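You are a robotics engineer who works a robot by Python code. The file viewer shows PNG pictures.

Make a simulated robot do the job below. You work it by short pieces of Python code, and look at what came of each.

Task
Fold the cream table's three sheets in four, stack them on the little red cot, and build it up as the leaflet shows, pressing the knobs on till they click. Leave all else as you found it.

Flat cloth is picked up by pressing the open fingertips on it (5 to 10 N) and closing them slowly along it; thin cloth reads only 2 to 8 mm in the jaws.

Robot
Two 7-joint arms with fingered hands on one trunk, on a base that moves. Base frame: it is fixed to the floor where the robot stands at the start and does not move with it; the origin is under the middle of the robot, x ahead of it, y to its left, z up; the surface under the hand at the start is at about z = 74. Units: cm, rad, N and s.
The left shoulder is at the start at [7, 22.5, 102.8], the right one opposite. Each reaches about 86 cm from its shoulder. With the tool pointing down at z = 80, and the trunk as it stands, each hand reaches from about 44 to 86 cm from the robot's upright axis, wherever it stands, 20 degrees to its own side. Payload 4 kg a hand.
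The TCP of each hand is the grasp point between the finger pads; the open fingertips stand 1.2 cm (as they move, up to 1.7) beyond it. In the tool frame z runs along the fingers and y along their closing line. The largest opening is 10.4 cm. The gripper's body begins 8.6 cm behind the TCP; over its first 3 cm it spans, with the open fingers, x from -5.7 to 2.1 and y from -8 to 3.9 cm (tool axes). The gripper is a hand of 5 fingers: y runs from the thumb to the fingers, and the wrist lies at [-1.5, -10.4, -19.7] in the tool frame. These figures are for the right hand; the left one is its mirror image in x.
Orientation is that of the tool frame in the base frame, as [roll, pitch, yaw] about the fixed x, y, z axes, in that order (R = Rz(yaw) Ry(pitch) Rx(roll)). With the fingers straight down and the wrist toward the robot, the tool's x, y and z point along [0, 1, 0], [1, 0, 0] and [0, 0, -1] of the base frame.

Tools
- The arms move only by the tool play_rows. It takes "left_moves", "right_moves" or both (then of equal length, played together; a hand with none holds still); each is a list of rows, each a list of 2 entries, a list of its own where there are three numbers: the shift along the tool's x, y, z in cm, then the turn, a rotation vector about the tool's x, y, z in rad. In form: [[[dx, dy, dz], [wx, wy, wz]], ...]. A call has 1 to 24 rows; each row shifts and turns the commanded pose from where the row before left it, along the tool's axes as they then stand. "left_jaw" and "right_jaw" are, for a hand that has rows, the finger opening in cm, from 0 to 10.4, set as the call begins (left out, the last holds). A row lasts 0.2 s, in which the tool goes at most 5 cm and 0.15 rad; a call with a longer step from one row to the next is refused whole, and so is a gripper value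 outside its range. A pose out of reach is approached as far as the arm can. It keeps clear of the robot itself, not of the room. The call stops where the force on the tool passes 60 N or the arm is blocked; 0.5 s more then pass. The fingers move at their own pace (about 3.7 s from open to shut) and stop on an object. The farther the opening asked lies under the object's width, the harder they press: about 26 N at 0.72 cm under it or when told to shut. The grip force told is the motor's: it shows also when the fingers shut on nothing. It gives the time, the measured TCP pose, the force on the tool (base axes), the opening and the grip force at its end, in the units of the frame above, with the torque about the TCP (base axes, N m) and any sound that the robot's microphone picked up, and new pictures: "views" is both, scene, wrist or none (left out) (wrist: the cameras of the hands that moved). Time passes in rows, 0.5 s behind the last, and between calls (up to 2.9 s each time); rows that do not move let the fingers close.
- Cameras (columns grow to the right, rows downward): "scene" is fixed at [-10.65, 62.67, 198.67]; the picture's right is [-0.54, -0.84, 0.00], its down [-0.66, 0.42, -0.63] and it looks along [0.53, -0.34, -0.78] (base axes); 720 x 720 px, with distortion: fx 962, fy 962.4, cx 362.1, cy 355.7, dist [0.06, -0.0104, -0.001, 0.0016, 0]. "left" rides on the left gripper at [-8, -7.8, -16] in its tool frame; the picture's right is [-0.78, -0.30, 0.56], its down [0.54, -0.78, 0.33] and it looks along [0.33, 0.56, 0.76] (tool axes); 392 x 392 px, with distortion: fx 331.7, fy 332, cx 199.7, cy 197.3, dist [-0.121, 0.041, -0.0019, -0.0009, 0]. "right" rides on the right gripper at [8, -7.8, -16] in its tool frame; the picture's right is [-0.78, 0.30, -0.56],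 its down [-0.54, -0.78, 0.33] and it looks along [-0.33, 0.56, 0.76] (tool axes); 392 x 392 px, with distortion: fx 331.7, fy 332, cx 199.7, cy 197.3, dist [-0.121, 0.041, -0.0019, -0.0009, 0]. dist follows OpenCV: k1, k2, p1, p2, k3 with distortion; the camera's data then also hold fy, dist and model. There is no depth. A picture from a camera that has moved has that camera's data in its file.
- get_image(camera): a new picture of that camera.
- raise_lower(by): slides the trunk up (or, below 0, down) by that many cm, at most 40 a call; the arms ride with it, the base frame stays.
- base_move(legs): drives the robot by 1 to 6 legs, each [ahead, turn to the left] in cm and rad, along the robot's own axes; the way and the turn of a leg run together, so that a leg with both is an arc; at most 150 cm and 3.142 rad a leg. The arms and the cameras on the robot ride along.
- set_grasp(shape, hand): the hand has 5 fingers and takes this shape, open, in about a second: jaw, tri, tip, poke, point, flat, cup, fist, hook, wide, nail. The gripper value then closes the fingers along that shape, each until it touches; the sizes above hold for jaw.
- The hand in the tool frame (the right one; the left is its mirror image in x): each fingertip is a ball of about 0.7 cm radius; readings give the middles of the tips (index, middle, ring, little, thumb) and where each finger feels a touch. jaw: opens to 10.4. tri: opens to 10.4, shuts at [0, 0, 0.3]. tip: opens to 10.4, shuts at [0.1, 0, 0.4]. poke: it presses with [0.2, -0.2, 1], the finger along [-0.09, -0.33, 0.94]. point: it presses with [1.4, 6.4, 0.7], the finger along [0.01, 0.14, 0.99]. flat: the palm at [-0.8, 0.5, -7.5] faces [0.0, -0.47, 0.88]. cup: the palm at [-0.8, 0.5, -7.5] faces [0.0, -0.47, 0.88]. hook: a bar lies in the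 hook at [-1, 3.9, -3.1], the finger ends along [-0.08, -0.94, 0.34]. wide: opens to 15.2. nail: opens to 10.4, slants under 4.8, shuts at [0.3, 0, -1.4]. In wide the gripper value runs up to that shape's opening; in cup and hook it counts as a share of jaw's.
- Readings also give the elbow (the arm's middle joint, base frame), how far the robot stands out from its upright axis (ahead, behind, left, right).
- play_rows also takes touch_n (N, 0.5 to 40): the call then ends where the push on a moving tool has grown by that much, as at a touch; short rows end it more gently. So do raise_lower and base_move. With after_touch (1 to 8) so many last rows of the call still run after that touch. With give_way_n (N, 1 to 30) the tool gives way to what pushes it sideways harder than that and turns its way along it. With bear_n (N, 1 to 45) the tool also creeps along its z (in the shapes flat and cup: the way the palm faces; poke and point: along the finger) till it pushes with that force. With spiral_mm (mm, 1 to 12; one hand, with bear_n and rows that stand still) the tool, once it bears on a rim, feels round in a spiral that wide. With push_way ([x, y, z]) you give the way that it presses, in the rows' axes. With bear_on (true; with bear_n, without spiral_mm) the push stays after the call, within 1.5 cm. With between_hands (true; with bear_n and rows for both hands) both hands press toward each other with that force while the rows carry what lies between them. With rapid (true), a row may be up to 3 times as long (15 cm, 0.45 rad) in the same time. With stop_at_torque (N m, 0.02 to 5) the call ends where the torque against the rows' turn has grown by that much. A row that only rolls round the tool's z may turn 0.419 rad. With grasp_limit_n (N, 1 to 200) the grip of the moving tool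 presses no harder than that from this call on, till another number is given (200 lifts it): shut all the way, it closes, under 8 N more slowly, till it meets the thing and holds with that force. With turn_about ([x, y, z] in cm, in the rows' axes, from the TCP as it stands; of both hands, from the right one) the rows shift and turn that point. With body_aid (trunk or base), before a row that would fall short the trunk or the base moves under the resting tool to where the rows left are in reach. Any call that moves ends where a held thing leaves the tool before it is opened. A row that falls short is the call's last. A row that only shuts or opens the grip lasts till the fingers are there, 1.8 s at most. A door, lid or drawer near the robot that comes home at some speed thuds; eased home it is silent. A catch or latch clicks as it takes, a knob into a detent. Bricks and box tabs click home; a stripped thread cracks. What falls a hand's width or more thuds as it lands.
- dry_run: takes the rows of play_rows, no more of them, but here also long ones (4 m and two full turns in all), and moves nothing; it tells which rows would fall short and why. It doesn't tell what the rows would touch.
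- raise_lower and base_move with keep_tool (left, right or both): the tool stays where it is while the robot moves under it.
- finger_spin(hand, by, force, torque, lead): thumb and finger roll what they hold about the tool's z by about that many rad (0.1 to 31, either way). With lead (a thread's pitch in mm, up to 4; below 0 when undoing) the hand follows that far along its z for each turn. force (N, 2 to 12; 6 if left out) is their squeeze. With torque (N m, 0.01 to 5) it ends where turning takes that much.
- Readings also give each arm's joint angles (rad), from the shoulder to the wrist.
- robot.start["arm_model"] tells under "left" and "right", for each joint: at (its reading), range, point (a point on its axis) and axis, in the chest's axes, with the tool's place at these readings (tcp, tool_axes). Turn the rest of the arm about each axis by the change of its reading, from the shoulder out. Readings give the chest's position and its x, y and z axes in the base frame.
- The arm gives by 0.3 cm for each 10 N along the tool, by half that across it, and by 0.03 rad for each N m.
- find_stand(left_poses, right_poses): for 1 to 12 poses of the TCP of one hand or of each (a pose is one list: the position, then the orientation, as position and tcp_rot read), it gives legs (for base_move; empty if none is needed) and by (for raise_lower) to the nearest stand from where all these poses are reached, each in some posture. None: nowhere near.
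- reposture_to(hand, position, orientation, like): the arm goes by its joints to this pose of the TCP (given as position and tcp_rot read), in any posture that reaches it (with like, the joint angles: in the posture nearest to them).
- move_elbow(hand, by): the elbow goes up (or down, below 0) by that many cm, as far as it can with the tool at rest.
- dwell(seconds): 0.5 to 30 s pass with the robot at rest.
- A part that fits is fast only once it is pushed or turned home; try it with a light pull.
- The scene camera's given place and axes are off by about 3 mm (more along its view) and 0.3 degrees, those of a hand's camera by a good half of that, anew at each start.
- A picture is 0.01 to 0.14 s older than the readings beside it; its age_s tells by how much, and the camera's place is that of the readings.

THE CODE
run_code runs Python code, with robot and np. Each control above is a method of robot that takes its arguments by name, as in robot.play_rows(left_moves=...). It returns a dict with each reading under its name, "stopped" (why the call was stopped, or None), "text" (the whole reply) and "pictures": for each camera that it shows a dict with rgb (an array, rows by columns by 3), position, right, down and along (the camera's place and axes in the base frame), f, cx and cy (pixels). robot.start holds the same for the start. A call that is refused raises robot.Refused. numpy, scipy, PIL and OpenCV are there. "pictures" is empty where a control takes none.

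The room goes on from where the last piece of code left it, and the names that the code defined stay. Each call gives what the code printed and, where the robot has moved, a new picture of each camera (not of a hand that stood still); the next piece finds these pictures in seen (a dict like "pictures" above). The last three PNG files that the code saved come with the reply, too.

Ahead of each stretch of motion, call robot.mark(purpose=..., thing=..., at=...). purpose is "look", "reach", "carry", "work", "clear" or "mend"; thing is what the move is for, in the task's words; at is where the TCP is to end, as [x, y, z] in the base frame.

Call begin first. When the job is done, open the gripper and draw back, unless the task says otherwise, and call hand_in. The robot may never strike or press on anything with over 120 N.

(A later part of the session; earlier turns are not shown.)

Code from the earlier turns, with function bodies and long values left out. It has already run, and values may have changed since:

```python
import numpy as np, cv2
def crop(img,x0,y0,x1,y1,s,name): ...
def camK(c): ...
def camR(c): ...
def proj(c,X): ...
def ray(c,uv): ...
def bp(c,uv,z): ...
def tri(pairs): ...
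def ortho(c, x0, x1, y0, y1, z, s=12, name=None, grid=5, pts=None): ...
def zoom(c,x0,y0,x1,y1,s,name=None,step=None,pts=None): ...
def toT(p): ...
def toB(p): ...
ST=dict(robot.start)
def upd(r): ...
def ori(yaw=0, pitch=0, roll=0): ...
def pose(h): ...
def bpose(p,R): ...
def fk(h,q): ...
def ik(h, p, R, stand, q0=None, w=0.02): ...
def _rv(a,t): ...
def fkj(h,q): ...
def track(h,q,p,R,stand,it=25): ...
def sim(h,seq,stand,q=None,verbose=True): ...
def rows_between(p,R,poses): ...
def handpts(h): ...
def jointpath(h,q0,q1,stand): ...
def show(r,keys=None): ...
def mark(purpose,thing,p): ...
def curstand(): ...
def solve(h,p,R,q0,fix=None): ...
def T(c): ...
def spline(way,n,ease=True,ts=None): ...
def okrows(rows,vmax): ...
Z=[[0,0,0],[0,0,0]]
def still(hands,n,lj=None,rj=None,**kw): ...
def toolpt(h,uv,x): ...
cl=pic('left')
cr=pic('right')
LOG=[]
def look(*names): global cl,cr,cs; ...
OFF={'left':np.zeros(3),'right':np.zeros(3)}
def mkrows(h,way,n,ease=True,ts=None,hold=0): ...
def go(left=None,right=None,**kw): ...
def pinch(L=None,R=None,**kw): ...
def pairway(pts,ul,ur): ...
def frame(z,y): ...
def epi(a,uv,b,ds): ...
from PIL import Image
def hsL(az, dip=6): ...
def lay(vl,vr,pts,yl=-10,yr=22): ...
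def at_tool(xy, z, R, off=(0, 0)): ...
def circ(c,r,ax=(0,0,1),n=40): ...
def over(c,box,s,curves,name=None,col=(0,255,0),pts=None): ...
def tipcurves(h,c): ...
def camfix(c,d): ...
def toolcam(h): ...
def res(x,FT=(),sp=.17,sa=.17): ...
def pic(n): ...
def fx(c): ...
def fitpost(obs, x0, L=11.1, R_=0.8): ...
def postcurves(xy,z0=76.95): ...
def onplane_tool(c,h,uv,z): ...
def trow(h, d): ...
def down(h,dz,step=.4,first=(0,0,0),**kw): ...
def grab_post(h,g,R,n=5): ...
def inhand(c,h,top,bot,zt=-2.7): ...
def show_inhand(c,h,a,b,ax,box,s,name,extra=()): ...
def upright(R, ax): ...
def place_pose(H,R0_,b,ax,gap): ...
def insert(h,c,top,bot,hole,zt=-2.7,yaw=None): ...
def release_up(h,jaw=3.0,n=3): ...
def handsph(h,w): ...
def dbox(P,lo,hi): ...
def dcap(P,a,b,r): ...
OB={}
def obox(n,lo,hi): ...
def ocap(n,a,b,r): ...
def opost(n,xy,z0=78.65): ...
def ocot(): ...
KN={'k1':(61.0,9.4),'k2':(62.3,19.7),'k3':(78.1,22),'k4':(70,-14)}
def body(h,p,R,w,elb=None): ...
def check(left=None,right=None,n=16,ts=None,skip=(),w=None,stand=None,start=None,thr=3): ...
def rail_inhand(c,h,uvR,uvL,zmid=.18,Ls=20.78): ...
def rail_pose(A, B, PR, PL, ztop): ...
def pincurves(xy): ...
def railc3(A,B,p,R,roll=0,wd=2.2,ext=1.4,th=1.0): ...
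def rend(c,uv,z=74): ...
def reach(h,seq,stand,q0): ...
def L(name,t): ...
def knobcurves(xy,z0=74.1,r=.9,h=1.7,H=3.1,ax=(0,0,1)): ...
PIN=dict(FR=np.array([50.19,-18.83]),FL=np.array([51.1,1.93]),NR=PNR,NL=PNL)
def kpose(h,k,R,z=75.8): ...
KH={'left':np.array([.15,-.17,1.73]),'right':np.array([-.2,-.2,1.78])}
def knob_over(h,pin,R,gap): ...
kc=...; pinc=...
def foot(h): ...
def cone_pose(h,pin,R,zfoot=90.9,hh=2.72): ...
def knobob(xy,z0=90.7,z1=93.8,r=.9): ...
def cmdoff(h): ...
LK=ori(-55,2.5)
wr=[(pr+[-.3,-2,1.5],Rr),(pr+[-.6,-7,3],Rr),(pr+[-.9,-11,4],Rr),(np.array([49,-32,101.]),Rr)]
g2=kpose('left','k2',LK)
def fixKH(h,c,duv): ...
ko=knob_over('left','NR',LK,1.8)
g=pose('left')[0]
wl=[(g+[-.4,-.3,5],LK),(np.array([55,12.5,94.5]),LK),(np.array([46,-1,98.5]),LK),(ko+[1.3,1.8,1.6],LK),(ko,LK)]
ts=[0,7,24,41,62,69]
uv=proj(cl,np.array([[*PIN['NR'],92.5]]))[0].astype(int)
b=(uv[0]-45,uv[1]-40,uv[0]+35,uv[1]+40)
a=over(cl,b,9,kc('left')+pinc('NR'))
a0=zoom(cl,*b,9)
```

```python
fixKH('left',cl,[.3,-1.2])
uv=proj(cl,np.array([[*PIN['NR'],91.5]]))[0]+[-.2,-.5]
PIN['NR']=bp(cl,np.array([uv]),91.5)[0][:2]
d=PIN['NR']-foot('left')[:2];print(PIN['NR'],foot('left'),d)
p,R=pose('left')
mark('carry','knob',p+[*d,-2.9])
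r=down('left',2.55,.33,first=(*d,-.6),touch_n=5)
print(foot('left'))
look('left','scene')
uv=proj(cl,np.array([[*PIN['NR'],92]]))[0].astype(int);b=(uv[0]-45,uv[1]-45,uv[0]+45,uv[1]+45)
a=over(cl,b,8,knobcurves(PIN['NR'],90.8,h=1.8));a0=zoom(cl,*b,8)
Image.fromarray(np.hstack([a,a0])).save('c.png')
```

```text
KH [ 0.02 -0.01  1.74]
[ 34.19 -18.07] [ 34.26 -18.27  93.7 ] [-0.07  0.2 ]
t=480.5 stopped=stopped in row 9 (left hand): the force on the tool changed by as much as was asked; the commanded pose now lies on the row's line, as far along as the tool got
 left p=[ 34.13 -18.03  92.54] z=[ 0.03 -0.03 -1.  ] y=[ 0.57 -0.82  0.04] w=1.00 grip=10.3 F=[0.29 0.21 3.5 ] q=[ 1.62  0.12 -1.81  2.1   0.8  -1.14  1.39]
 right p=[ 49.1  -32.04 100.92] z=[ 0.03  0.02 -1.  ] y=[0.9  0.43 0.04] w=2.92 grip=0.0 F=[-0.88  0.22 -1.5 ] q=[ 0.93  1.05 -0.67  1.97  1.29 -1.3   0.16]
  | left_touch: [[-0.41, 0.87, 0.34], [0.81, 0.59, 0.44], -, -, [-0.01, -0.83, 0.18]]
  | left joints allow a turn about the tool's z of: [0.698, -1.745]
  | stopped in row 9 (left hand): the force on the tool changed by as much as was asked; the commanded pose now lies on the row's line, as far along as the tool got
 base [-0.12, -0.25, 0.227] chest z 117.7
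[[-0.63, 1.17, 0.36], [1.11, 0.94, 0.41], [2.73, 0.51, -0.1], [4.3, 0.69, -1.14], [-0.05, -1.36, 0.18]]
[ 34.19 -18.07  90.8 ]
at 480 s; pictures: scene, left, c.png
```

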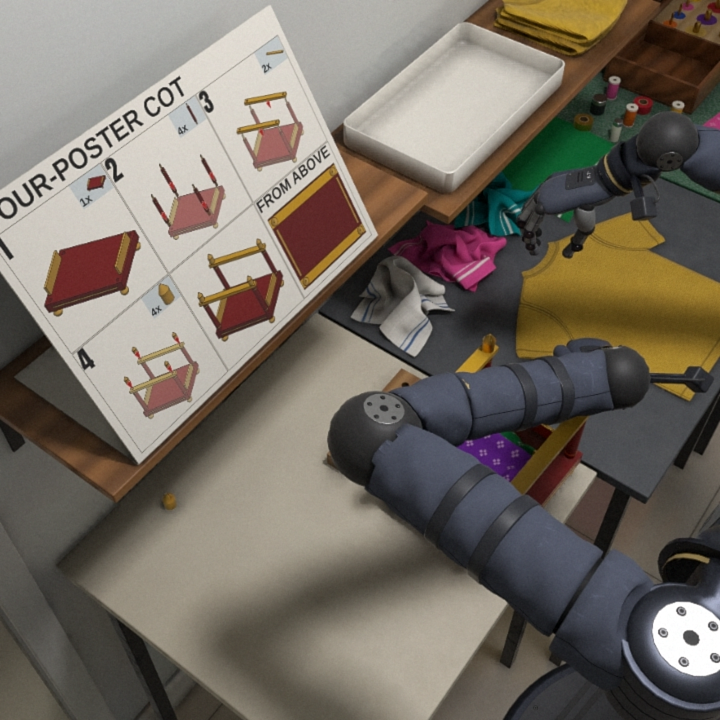

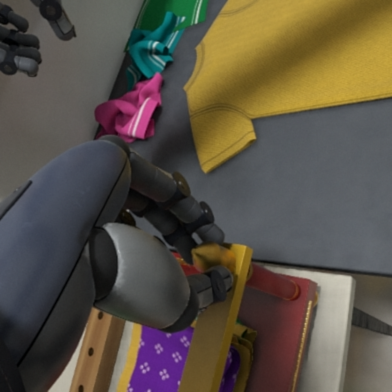

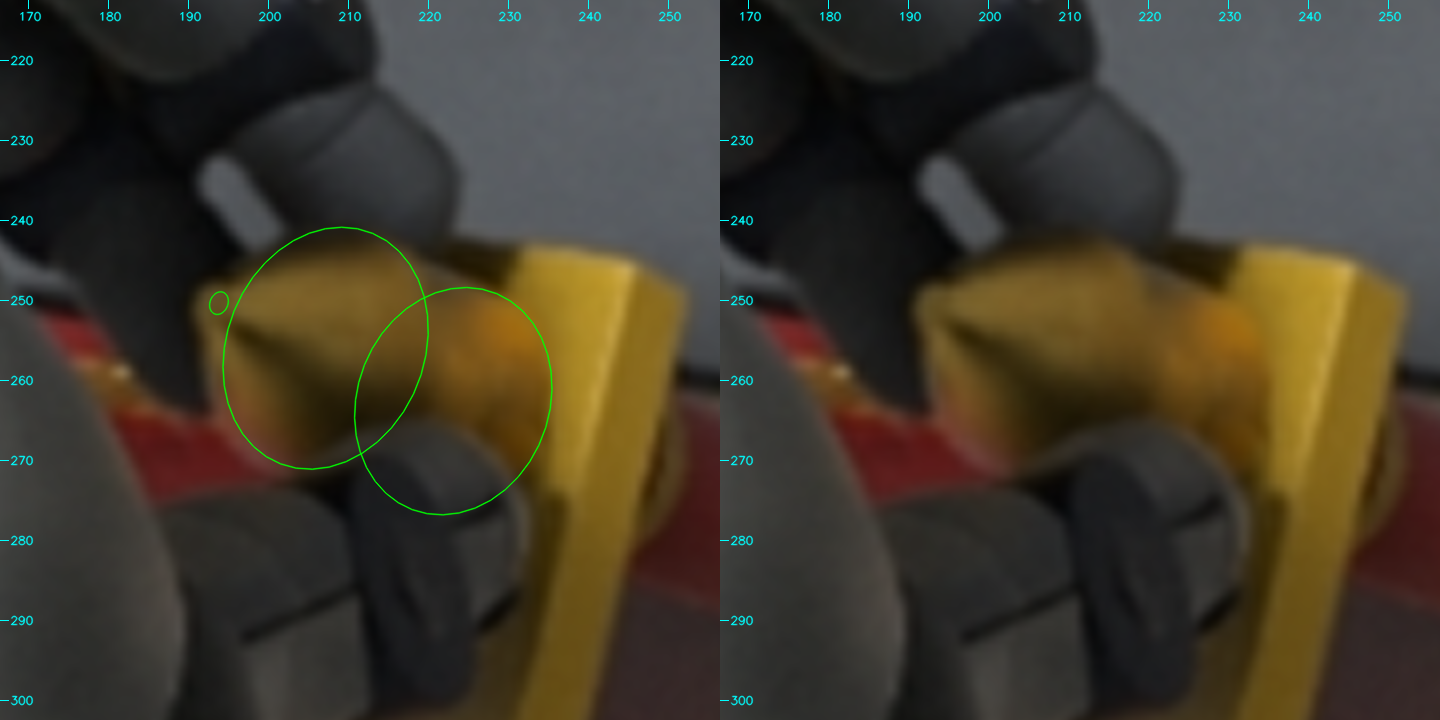

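```python
def to_cone(h,pin,R,zfoot):
    OFF[h]=np.array([0,0,-.05])
    cp=cone_pose(h,pin,R,zfoot=zfoot);print(cp)
    mark('reach','knob',cp)
    rows=[Z,Z]+mkrows(h,[(cp,R)],3)
    show(robot.play_rows(**{h+'_moves':rows,h+'_jaw':1.7}));OFF[h]=np.zeros(3)
    r=show(robot.play_rows(**{h+'_moves':[Z]*5,h+'_jaw':0},grasp_limit_n=11))
    print(ST[h+'_fingertips'])
    look(h);c=cl if h=='left' else cr
    uv=proj(c,np.array([[*PIN[pin],92]]))[0].astype(int);b=(uv[0]-45,uv[1]-45,uv[0]+45,uv[1]+45)
    Image.fromarray(np.hstack([over(c,b,8,knobcurves(PIN[pin],zfoot,h=1.8)),zoom(c,*b,8)])).save('c.png')
to_cone('left','NR',LK,90.82)
```

```text
[ 34.06 -18.2   93.9 ]
t=482.3 stopped=None
 left p=[ 34.09 -18.12  93.94] z=[ 0.03 -0.03 -1.  ] y=[ 0.57 -0.82  0.04] w=1.78 grip=0.0 F=[-0.35 -0.94  0.4 ] q=[ 1.64  0.12 -1.78  2.11  0.84 -1.15  1.38]
 right p=[ 49.12 -32.03 100.92] z=[ 0.03  0.02 -1.  ] y=[0.9  0.43 0.04] w=2.92 grip=0.1 F=[-0.97  0.26 -1.6 ] q=[ 0.93  1.05 -0.67  1.97  1.29 -1.3   0.16]
  | left joints allow a turn about the tool's z of: [0.698, -1.745]
 base [-0.12, -0.25, 0.227] chest z 117.7
t=484.1 stopped=None
 left p=[ 34.08 -18.16  94.07] z=[ 0.03 -0.04 -1.  ] y=[ 0.57 -0.82  0.05] w=0.00 grip=4.6 F=[-0.41 -0.81  4.1 ] q=[ 1.65  0.12 -1.77  2.11  0.84 -1.15  1.38]
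 right p=[ 49.1  -32.04 100.92] z=[ 0.03  0.02 -1.  ] y=[0.9  0.43 0.04] w=2.92 grip=0.1 F=[-0.88  0.22 -1.6 ] q=[ 0.93  1.05 -0.67  1.97  1.28 -1.3   0.16]
  | left_mean force: [-0.12, -0.99, 2.43]
  | left_touch: [[-0.3, 0.26, 0.69], [0.75, 0.6, 1.29], -, -, [-0.03, -0.48, 0.67]]
  | right_mean force: [-0.91, -0.12, -1.58]
  | left joints allow a turn about the tool's z of: [0.698, -1.745]
 base [-0.12, -0.25, 0.227] chest z 117.7
[[-0.6, 0.62, 0.41], [1.06, 0.67, 0.49], [2.69, 0.05, 0.11], [4.32, 0.08, -1.22], [0.01, -1.06, 0.3]]
at 484 s; pictures: scene, left, c.png
```

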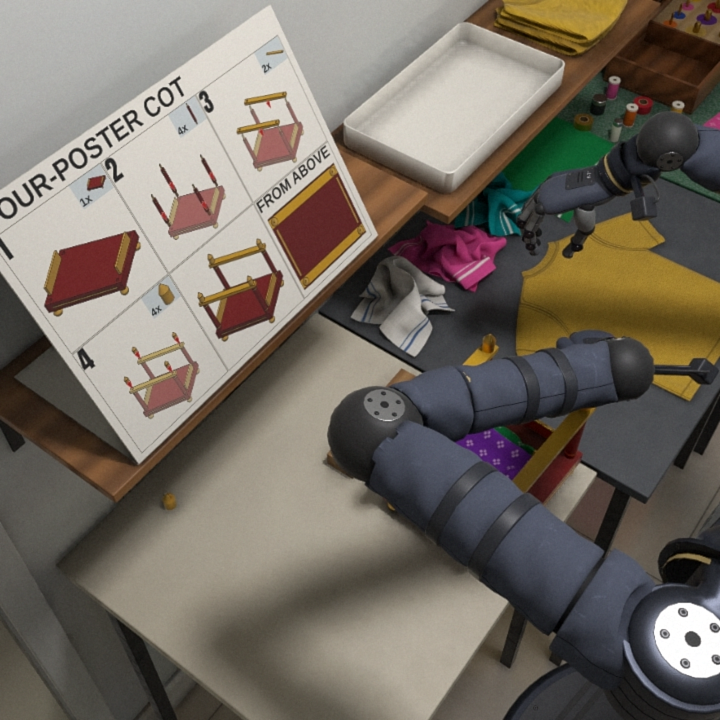

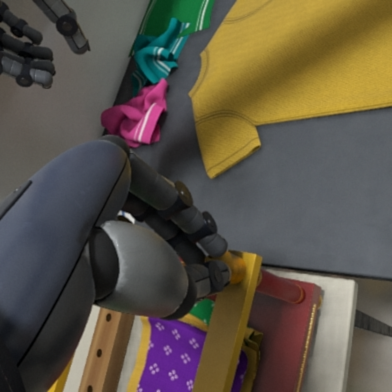

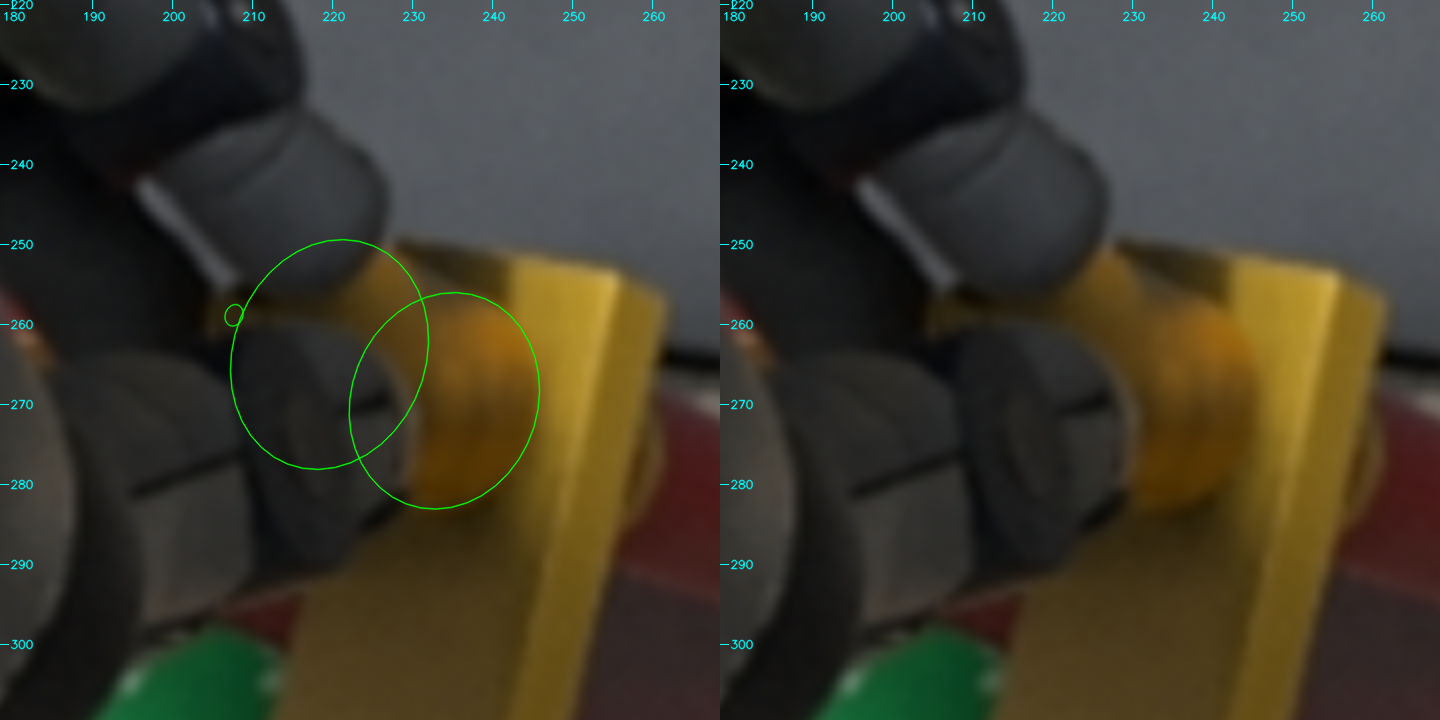

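```python
print(bp(cl,np.array([[275,268],[320,275],[357,281],[353,340]]),74.1))
print(bp(cl,np.array([[321,286]]),78.65))
Image.fromarray(zoom(cl,240,240,380,380,6)).save('a.png')
c=[c for c in LOG if c['name']=='scene' and abs(c['t']-468.7)<.2][0]
Image.fromarray(np.hstack([zoom(c,540,420,620,500,9),zoom(c,445,520,525,600,9)])).save('b.png')
print(bp(c,np.array([[483,573]]),74.6))
```

```text
[[ 38.98 -20.98  74.1 ]
 [ 33.71 -20.83  74.1 ]
 [ 29.89 -20.69  74.1 ]
 [ 29.65 -15.    74.1 ]]
[[ 32.06 -19.19  78.65]]
[[35.12  3.61 74.6 ]]
at 484 s; pictures: a.png, b.png
```

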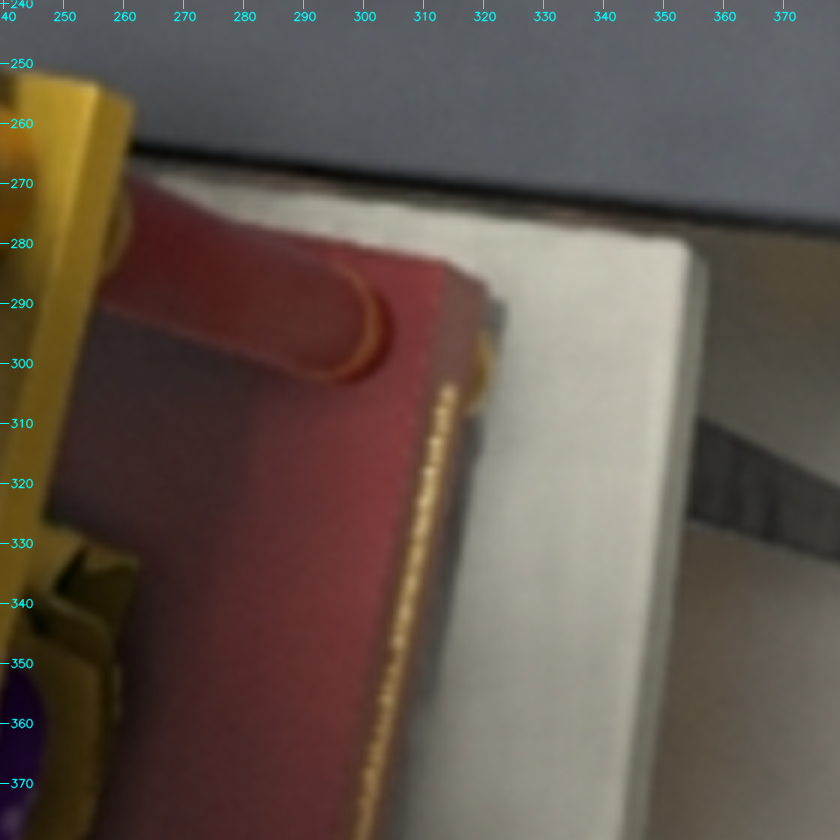

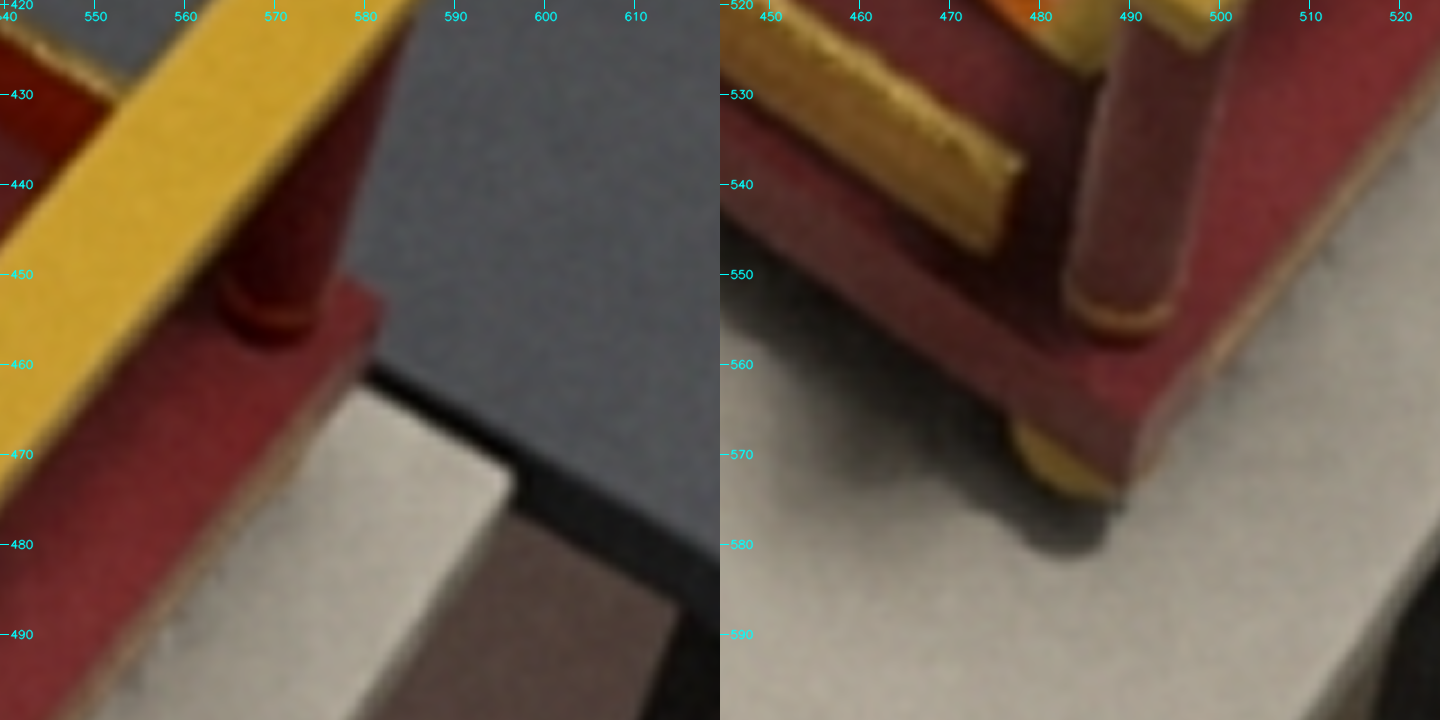

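```python
mark('work','knob',pose('left')[0]+[0,0,-.45])
r=still(['left'],8,bear_n=25)
print(ST['left_fingertips'])
```

```text
t=485.9 stopped=None
 left p=[ 34.13 -18.32  93.83] z=[ 0.04 -0.05 -1.  ] y=[ 0.57 -0.82  0.06] w=0.00 grip=5.2 F=[ 0.8   0.13 24.3 ] q=[ 1.63  0.12 -1.78  2.1   0.81 -1.15  1.38]
 right p=[ 48.98 -31.96 101.  ] z=[ 0.03  0.02 -1.  ] y=[0.9  0.43 0.04] w=2.92 grip=0.1 F=[-1.   -0.37 -1.6 ] q=[ 0.93  1.05 -0.67  1.97  1.28 -1.3   0.16]
  | left_mean force: [0.62, 0.25, 20.41]
  | left_touch: [[-0.31, 0.28, 0.66], [0.82, 0.61, 1.37], -, -, [0.02, -0.55, 0.68]]
  | right_mean force: [-0.92, -0.55, -1.63]
  | left joints allow a turn about the tool's z of: [0.698, -1.745]
  | heard: snap
 base [-0.12, -0.25, 0.227] chest z 117.7
[[-0.6, 0.62, 0.41], [1.06, 0.67, 0.49], [2.69, 0.05, 0.11], [4.32, 0.08, -1.22], [0.01, -1.06, 0.3]]
at 486 s; pictures: scene
```

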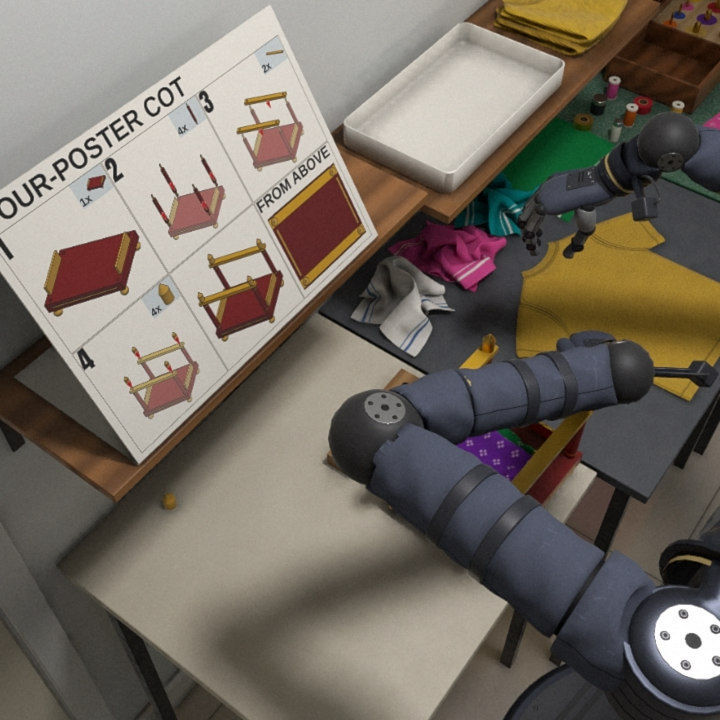

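```python
OB['kNR']=knobob(PIN['NR'])
pl,Rl=pose('left')
for yaw in (5,-5,-15,-25):
    L3=ori(yaw,2.5);g3=kpose('left','k3',L3)
    wl=[(pl+[.1,.1,3.6],LK),(np.array([45,-1,98.]),ori((-55*2+yaw)/3,2.5)),(np.array([58,13.5,91.]),ori((-55+yaw*3)/4,2.5)),(g3+[-8,-2,5.5],L3),(g3+[0,0,4.2],L3)]
    ts=[0,8,28,48,63,73]
    print(yaw)
    e=check(wl,None,n=30,ts=ts,w={'left':3.2},thr=5)
    e=check([(g3,L3)],None,n=4,start=e,w={'left':3.2},thr=5);print(e['left'][2])
```

```text
5
clear: {'l:kNR': (0.6, 'thumb', 0), 'l:wall': (1.3, 'finger', 29), 'l:k3': (2.1, 'finger', 27), 'l:rail2': (2.3, 'thumb', 0), 'l:postNR': (2.4, 'thumb', 0), 'l:rail1': (4.0, 'finger', 14), 'l:postFL': (4.1, 'finger', 14), 'hands': (10.1, 'palm/camera', 4)} err {'left': np.float64(0.0), 'right': np.float64(0.0)} margin {'left': np.float64(0.24), 'right': np.float64(0.55)}
clear: {'l:k3': (0.8, 'thumb', 3), 'l:wall': (1.3, 'finger', 0), 'hands': (42.6, 'camera/finger', 0)} err {'left': np.float64(0.0), 'right': np.float64(0.0)} margin {'left': np.float64(0.72), 'right': np.float64(0.55)}
[ 1.03  0.47 -1.12  0.76  0.69 -0.75  0.67]
-5
clear: {'l:kNR': (0.6, 'thumb', 0), 'l:wall': (1.1, 'finger', 29), 'l:k3': (2.1, 'finger', 27), 'l:rail2': (2.3, 'thumb', 0), 'l:postNR': (2.4, 'thumb', 0), 'l:postFL': (4.0, 'finger', 14), 'l:rail1': (4.0, 'finger', 14), 'hands': (10.1, 'palm/camera', 4)} err {'left': np.float64(0.0), 'right': np.float64(0.0)} margin {'left': np.float64(0.24), 'right': np.float64(0.55)}
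clear: {'l:k3': (0.8, 'thumb', 3), 'l:wall': (1.1, 'finger', 3), 'hands': (43.6, 'camera/finger', 0)} err {'left': np.float64(0.0), 'right': np.float64(0.0)} margin {'left': np.float64(0.7), 'right': np.float64(0.55)}
[ 1.03  0.49 -1.1   0.73  0.88 -0.68  0.36]
-15
clear: {'l:wall': (0.4, 'finger', 29), 'l:kNR': (0.6, 'thumb', 0), 'l:k3': (2.1, 'finger', 27), 'l:rail2': (2.3, 'thumb', 0), 'l:postNR': (2.4, 'thumb', 0), 'l:postFL': (3.9, 'finger', 14), 'l:rail1': (3.9, 'finger', 14), 'hands': (10.1, 'palm/camera', 4)} err {'left': np.float64(0.0), 'right': np.float64(0.0)} margin {'left': np.float64(0.25), 'right': np.float64(0.55)}
clear: {'l:wall': (0.4, 'finger', 3), 'l:k3': (0.8, 'thumb', 3), 'hands': (45.0, 'camera/finger', 0)} err {'left': np.float64(0.0), 'right': np.float64(0.0)} margin {'left': np.float64(0.62), 'right': np.float64(0.55)}
[ 1.03  0.48 -1.05  0.66  1.1  -0.65 -0.03]
-25
clear: {'l:wall': (-0.1, 'finger', 29), 'l:kNR': (0.6, 'thumb', 0), 'l:k3': (2.1, 'finger', 27), 'l:rail2': (2.3, 'thumb', 0), 'l:postNR': (2.4, 'thumb', 0), 'l:postFL': (3.8, 'finger', 14), 'l:rail1': (3.9, 'finger', 14), 'hands': (10.1, 'palm/camera', 4)} err {'left': np.float64(0.0), 'right': np.float64(0.0)} margin {'left': np.float64(0.25), 'right': np.float64(0.55)}
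clear: {'l:wall': (-0.1, 'finger', 3), 'l:k3': (0.8, 'thumb', 3), 'hands': (46.7, 'camera/finger', 0)} err {'left': np.float64(0.0), 'right': np.float64(0.0)} margin {'left': np.float64(0.49), 'right': np.float64(0.55)}
[ 1.04  0.43 -0.94  0.52  1.3  -0.69 -0.47]
at 486 s; pictures: none, as the robot has not moved
```

```python
c=[c for c in LOG if c['name']=='left' and abs(c['t']-468.7)<.2][0]
L=lambda u,z:[np.array([u,v,z]) for v in np.linspace(-15,20,20)]
a=over(c,(80,0,220,140),6,[L(82,74.1),L(84,74.1),L(86,74.1)])
a0=zoom(c,80,0,220,140,6)
Image.fromarray(np.hstack([a,a0])).save('a.png')
c=[c for c in LOG if c['name']=='scene' and abs(c['t']-468.7)<.2][0]
L=lambda u,z:[np.array([u,v,z]) for v in np.linspace(5,40,20)]
Image.fromarray(np.hstack([over(c,(40,440,220,620),4,[L(82,74.1),L(84,74.1),L(86,74.1)]+knobcurves(KN['k3'])),zoom(c,40,440,220,620,4)])).save('b.png')
```

```text
at 486 s; pictures: a.png, b.png
```

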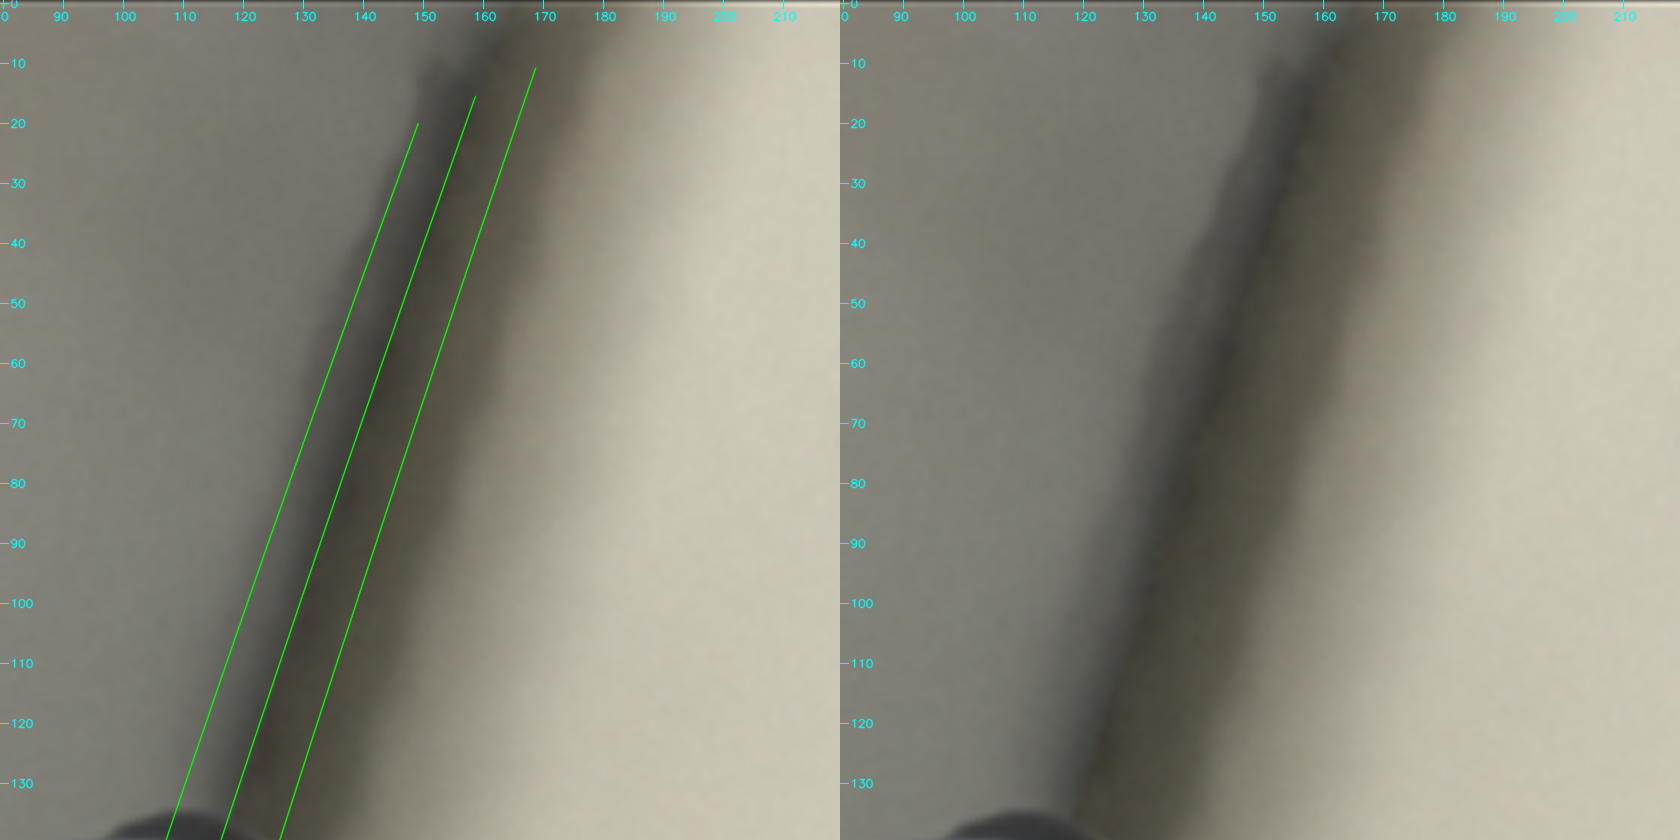

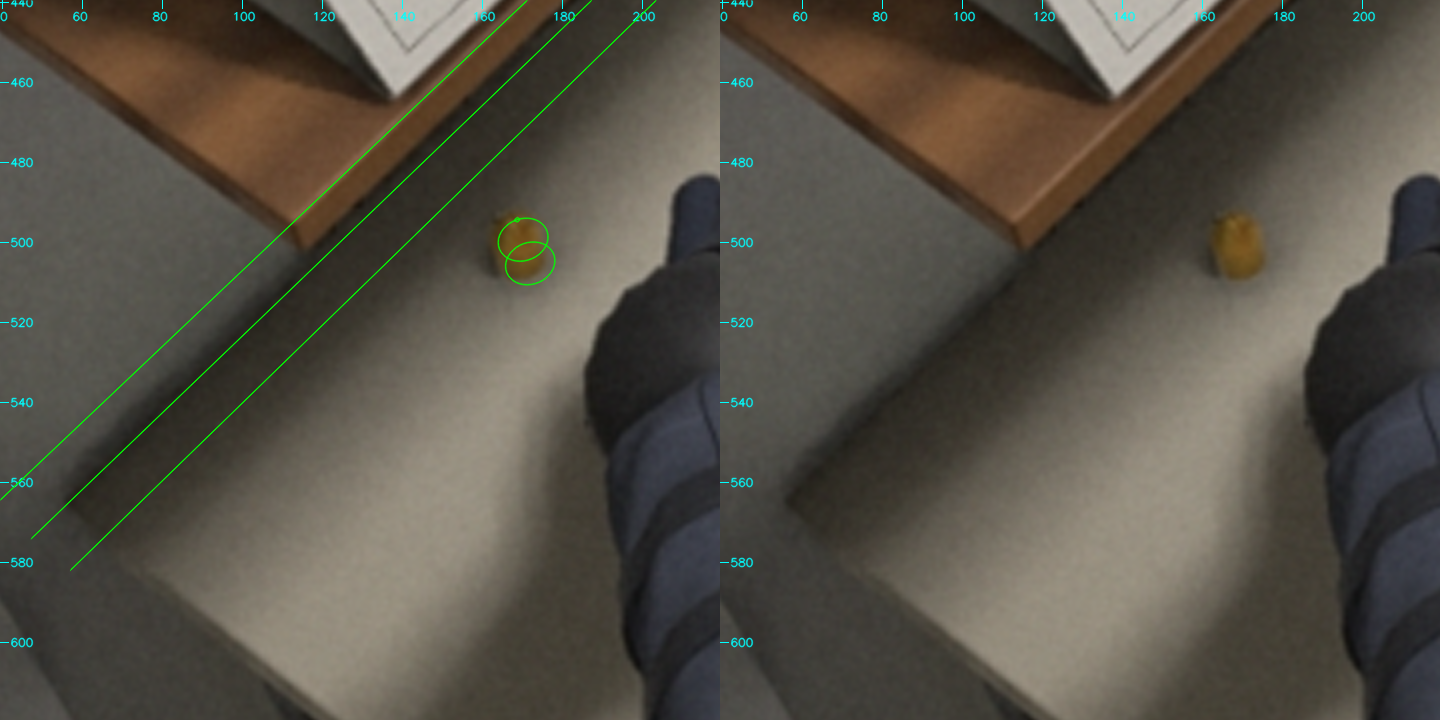

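```python
yaw=3;L3=ori(yaw,2.5);g3=kpose('left','k3',L3)
OFF['left']=cmdoff('left');print(OFF['left'])
wl=[(pl+[.1,.1,3.6],LK),(np.array([45,-1,98.5]),ori((-55*2+yaw)/3,2.5)),(np.array([58,13.5,91.5]),ori((-55+yaw*3)/4,2.5)),(g3+[-8,-2,6],L3),(g3+[-.2,0,4.5],L3)]
ts=[0,8,28,48,63,74]
check(wl,None,n=30,ts=ts,w={'left':3.2},thr=7)
t=go(wl,None,n=22,ts=ts,dry=True)
if 'every row is in reach' in t:
    mark('reach','knob',wl[-1][0])
    r=go(wl,None,n=23,ts=ts,lj=3.2)
    look()
    uv=proj(cl,np.array([[*KN['k3'],75.5]]))[0].astype(int);b=(uv[0]-35,uv[1]-35,uv[0]+35,uv[1]+35)
    a=over(cl,b,10,knobcurves(KN['k3'],74.1,h=1.8));a0=zoom(cl,*b,10)
    Image.fromarray(np.hstack([a,a0])).save('c.png')
    print(ST['left_fingertips'],g3)
```

```text
[-0.    0.12 -1.24]
clear: {'l:kNR': (0.6, 'thumb', 0), 'l:wall': (1.5, 'finger', 29), 'l:rail2': (2.3, 'thumb', 0), 'l:postNR': (2.4, 'thumb', 0), 'l:k3': (2.4, 'finger', 27), 'l:rail1': (4.5, 'finger', 14), 'l:postFL': (4.6, 'finger', 14), 'l:shelf': (6.8, 'wrist', 24), 'hands': (10.1, 'palm/camera', 4)} err {'left': np.float64(0.0), 'right': np.float64(0.0)} margin {'left': np.float64(0.24), 'right': np.float64(0.55)}
dry n=29: every row is in reach
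t=492.7 stopped=None
 left p=[77.2  21.79 80.12] z=[ 0.03  0.01 -1.  ] y=[1.   0.06 0.03] w=3.00 grip=0.0 F=[-0.64 -0.29  0.3 ] q=[ 1.38  0.58 -1.85  0.93  1.1  -0.65  0.91]
 right p=[ 49.14 -32.04 100.91] z=[ 0.03  0.02 -1.  ] y=[0.9  0.43 0.04] w=2.92 grip=0.0 F=[-0.32 -0.84 -0.5 ] q=[ 0.93  1.05 -0.67  1.97  1.29 -1.3   0.16]
  | left joints allow a turn about the tool's z of: [0.175, -1.047]
 base [-0.12, -0.25, 0.227] chest z 117.7
[[-0.59, 2.28, 0.4], [1.1, 2.32, 0.4], [2.78, 2.31, -0.1], [4.26, 2.57, -1.24], [-0.04, -2.34, 0.36]] [77.74 21.62 75.8 ]
at 493 s; pictures: scene, left, c.png
```

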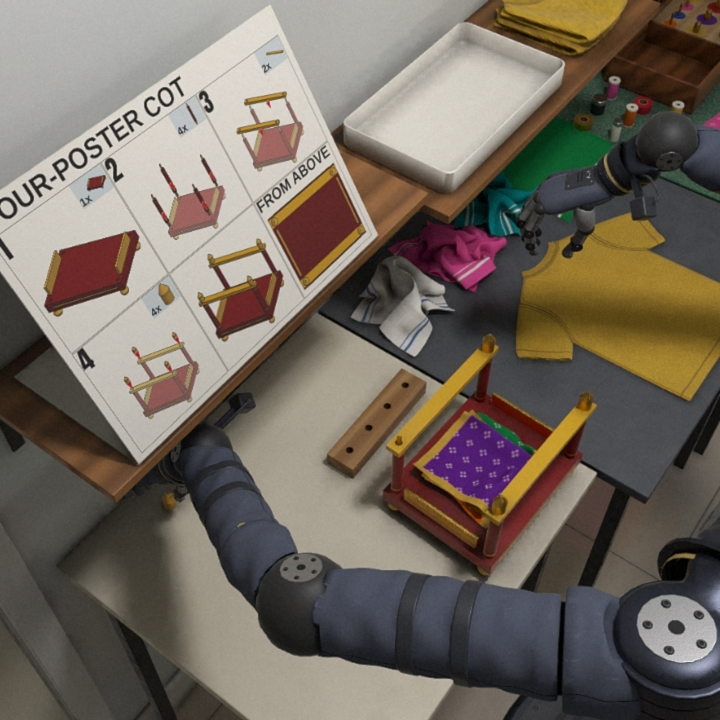

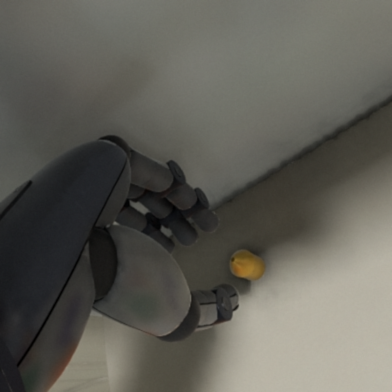

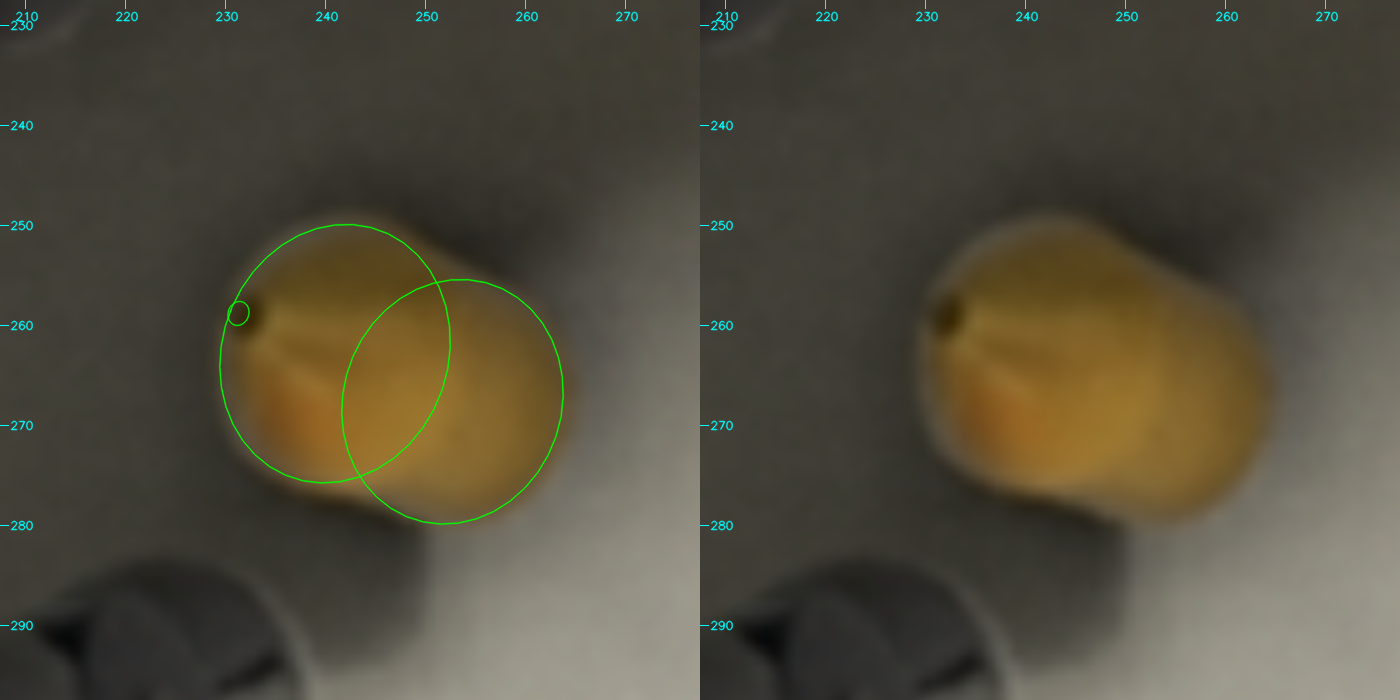

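```python
print(cmdoff('left'))
r=robot.get_image(camera='left');print([k for k in r.keys()][:40])
if 'left_position' in r: show(r)
```

```text
[ 0.    0.08 -0.01]
['stopped', 'text', 'taken', 'pictures']
at 493 s; pictures: scene
```

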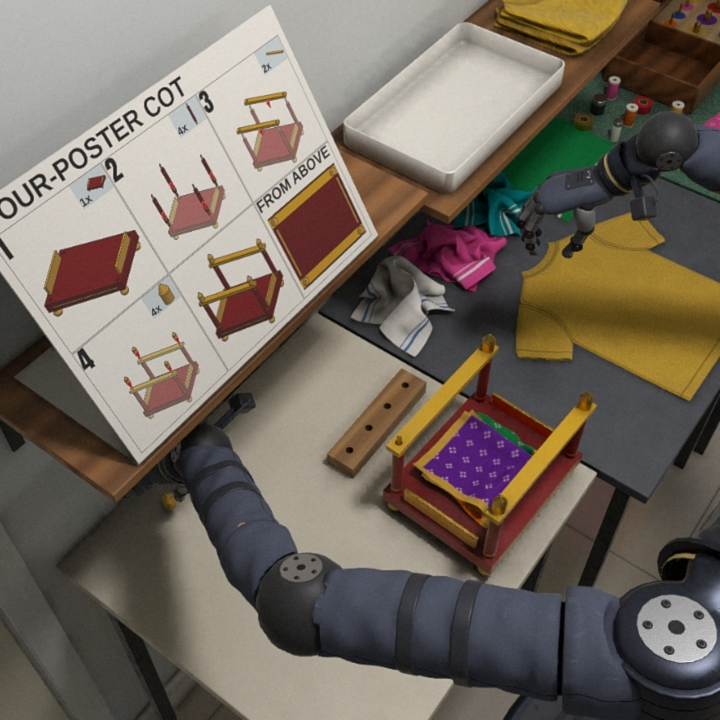

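```python
uv=proj(cl,np.array([[*KN['k3'],75.0]]))[0]+[.6,0]
KN['k3']=bp(cl,np.array([uv]),75.0)[0][:2];print(KN['k3'])
g3=kpose('left','k3',L3)
mark('reach','knob',g3)
go(left=[(g3+[-.05,0,2.2],L3),(g3,L3)],n=5)
e=pose('left')[0]-g3;print(e)
if np.linalg.norm(e[:2])<.25 and abs(e[2])<.25:
    r=still(['left'],7,lj=0,grasp_limit_n=7)
print(ST['left_fingertips'])
look('left')
uv=proj(cl,np.array([[*KN['k3'],75.5]]))[0].astype(int);b=(uv[0]-35,uv[1]-35,uv[0]+35,uv[1]+35)
a=over(cl,b,10,kc('left'));a0=zoom(cl,*b,10)
Image.fromarray(np.hstack([a,a0])).save('c.png');print(foot('left'))
```

```text
[77.73 21.65]
t=494.2 stopped=None
 left p=[77.7  21.67 75.79] z=[ 0.04  0.   -1.  ] y=[1.   0.05 0.04] w=3.00 grip=0.1 F=[ 0.49 -0.4   0.2 ] q=[ 1.28  0.51 -1.82  0.78  1.1  -0.55  0.87]
 right p=[ 49.12 -32.03 100.92] z=[ 0.03  0.02 -1.  ] y=[0.9  0.43 0.04] w=2.92 grip=0.0 F=[-0.45 -0.9  -0.5 ] q=[ 0.93  1.05 -0.67  1.97  1.29 -1.3   0.16]
  | left joints allow a turn about the tool's z of: [0.175, -0.873]
 base [-0.12, -0.25, 0.227] chest z 117.7
[-0.02  0.1  -0.01]
t=496.9 stopped=None
 left p=[77.75 21.69 75.8 ] z=[ 0.05  0.   -1.  ] y=[1.   0.05 0.05] w=0.93 grip=3.0 F=[-0.18 -0.47  1.7 ] q=[ 1.29  0.51 -1.86  0.77  1.12 -0.53  0.87]
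 right p=[ 49.12 -32.03 100.92] z=[ 0.03  0.02 -1.  ] y=[0.9  0.43 0.04] w=2.92 grip=0.0 F=[-0.41 -0.81 -0.5 ] q=[ 0.93  1.05 -0.67  1.97  1.28 -1.3   0.16]
  | left_mean force: [0.1, -0.39, 1.29]
  | left_touch: [[-0.6, 0.89, 0.31], [0.67, 0.53, 0.37], -, -, [-0.06, -0.76, 0.21]]
  | right_mean force: [-0.08, -0.92, -0.53]
  | left joints allow a turn about the tool's z of: [0.175, -0.873]
 base [-0.12, -0.25, 0.227] chest z 117.7
[[-0.62, 1.28, 0.39], [1.06, 1.03, 0.47], [2.71, 0.59, 0.01], [4.24, 0.79, -1.2], [0.03, -1.42, 0.34]]
[77.82 21.71 74.06]
at 497 s; pictures: scene, left, c.png
```

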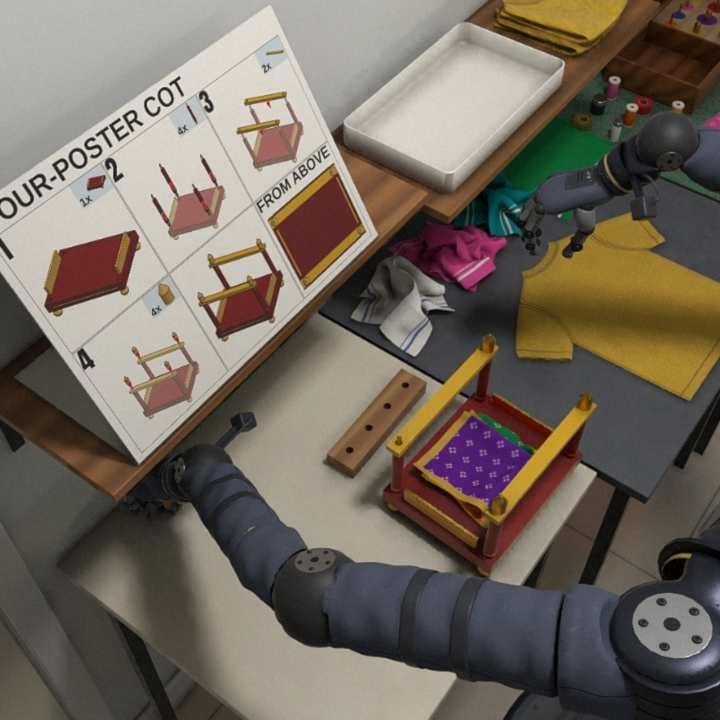

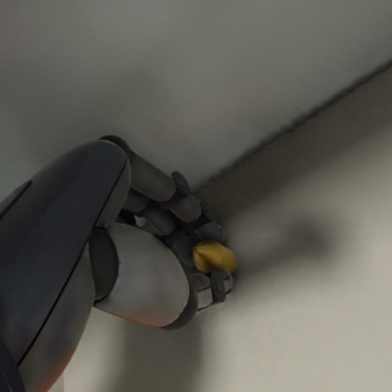

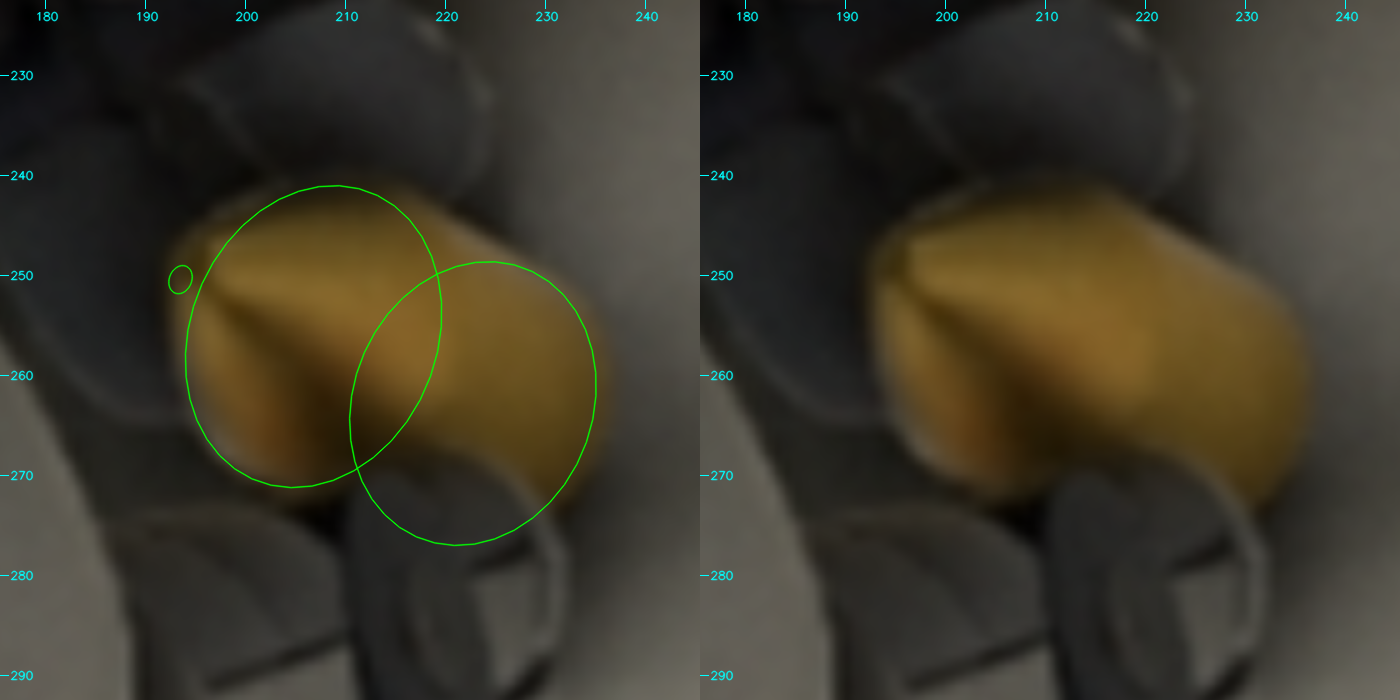

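```python
OB.pop('k3',None);fixKH('left',cl,[.8,0])
g=pose('left')[0]
for yaw in (0,-20,-40):
    LF=ori(yaw,2.5);ko=knob_over('left','FL',LF,1.8)
    wl=[(g+[-1.2,-.2,3.5],L3),(np.array([65,17,85.5]),ori(3+(yaw-3)*.3,2.5)),(np.array([55,9.5,95.8]),ori(3+(yaw-3)*.8,2.5)),(ko+[.3,1,1.2],LF),(ko,LF)]
    ts=[0,6,20,36,46,51];print(yaw)
    e=check(wl,None,n=30,ts=ts,w={'left':1},thr=7)
    e=check([(ko-[0,0,2.9],LF)],None,n=4,start=e,w={'left':1.7},thr=4);print(e['left'][2])
```

```text
KH [-0.03 -0.03  1.74]
0
clear: {'l:wall': (2.2, 'finger', 0), 'l:postFL': (2.8, 'thumb', 29), 'l:rail1': (3.2, 'finger', 29), 'l:shelf': (5.7, 'wrist', 9), 'hands': (17.9, 'camera/camera', 28)} err {'left': np.float64(0.0), 'right': np.float64(0.0)} margin {'left': np.float64(0.38), 'right': np.float64(0.55)}
clear: {'l:rail1': (0.6, 'finger', 3), 'l:postFL': (0.7, 'thumb', 3), 'hands': (18.1, 'camera/camera', 0)} err {'left': np.float64(0.0), 'right': np.float64(0.0)} margin {'left': np.float64(0.4), 'right': np.float64(0.55)}
[ 1.5   0.6  -1.7   2.1   0.75 -1.54  1.71]
-20
clear: {'l:wall': (2.2, 'finger', 0), 'l:postFL': (2.8, 'thumb', 29), 'l:rail1': (3.1, 'finger', 29), 'l:shelf': (5.6, 'wrist', 9), 'hands': (21.2, 'camera/camera', 29)} err {'left': np.float64(0.0), 'right': np.float64(0.0)} margin {'left': np.float64(0.36), 'right': np.float64(0.55)}
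clear: {'l:rail1': (0.5, 'finger', 3), 'l:postFL': (0.7, 'thumb', 3), 'hands': (21.3, 'camera/camera', 0)} err {'left': np.float64(0.0), 'right': np.float64(0.0)} margin {'left': np.float64(0.37), 'right': np.float64(0.55)}
[ 1.33  0.72 -1.5   2.13  0.72 -1.34  1.25]
-40
clear: {'l:wall': (2.2, 'finger', 0), 'l:postFL': (2.8, 'thumb', 29), 'l:rail1': (3.1, 'finger', 29), 'l:shelf': (5.6, 'wrist', 9), 'hands': (25.3, 'camera/camera', 28)} err {'left': np.float64(0.0), 'right': np.float64(0.0)} margin {'left': np.float64(0.41), 'right': np.float64(0.55)}
clear: {'l:rail1': (0.3, 'finger', 3), 'l:postFL': (0.7, 'thumb', 3), 'hands': (25.4, 'camera/camera', 0)} err {'left': np.float64(0.0), 'right': np.float64(0.0)} margin {'left': np.float64(0.41), 'right': np.float64(0.55)}
[ 1.19  0.8  -1.32  2.09  0.87 -1.15  0.76]
at 497 s; pictures: none, as the robot has not moved
```

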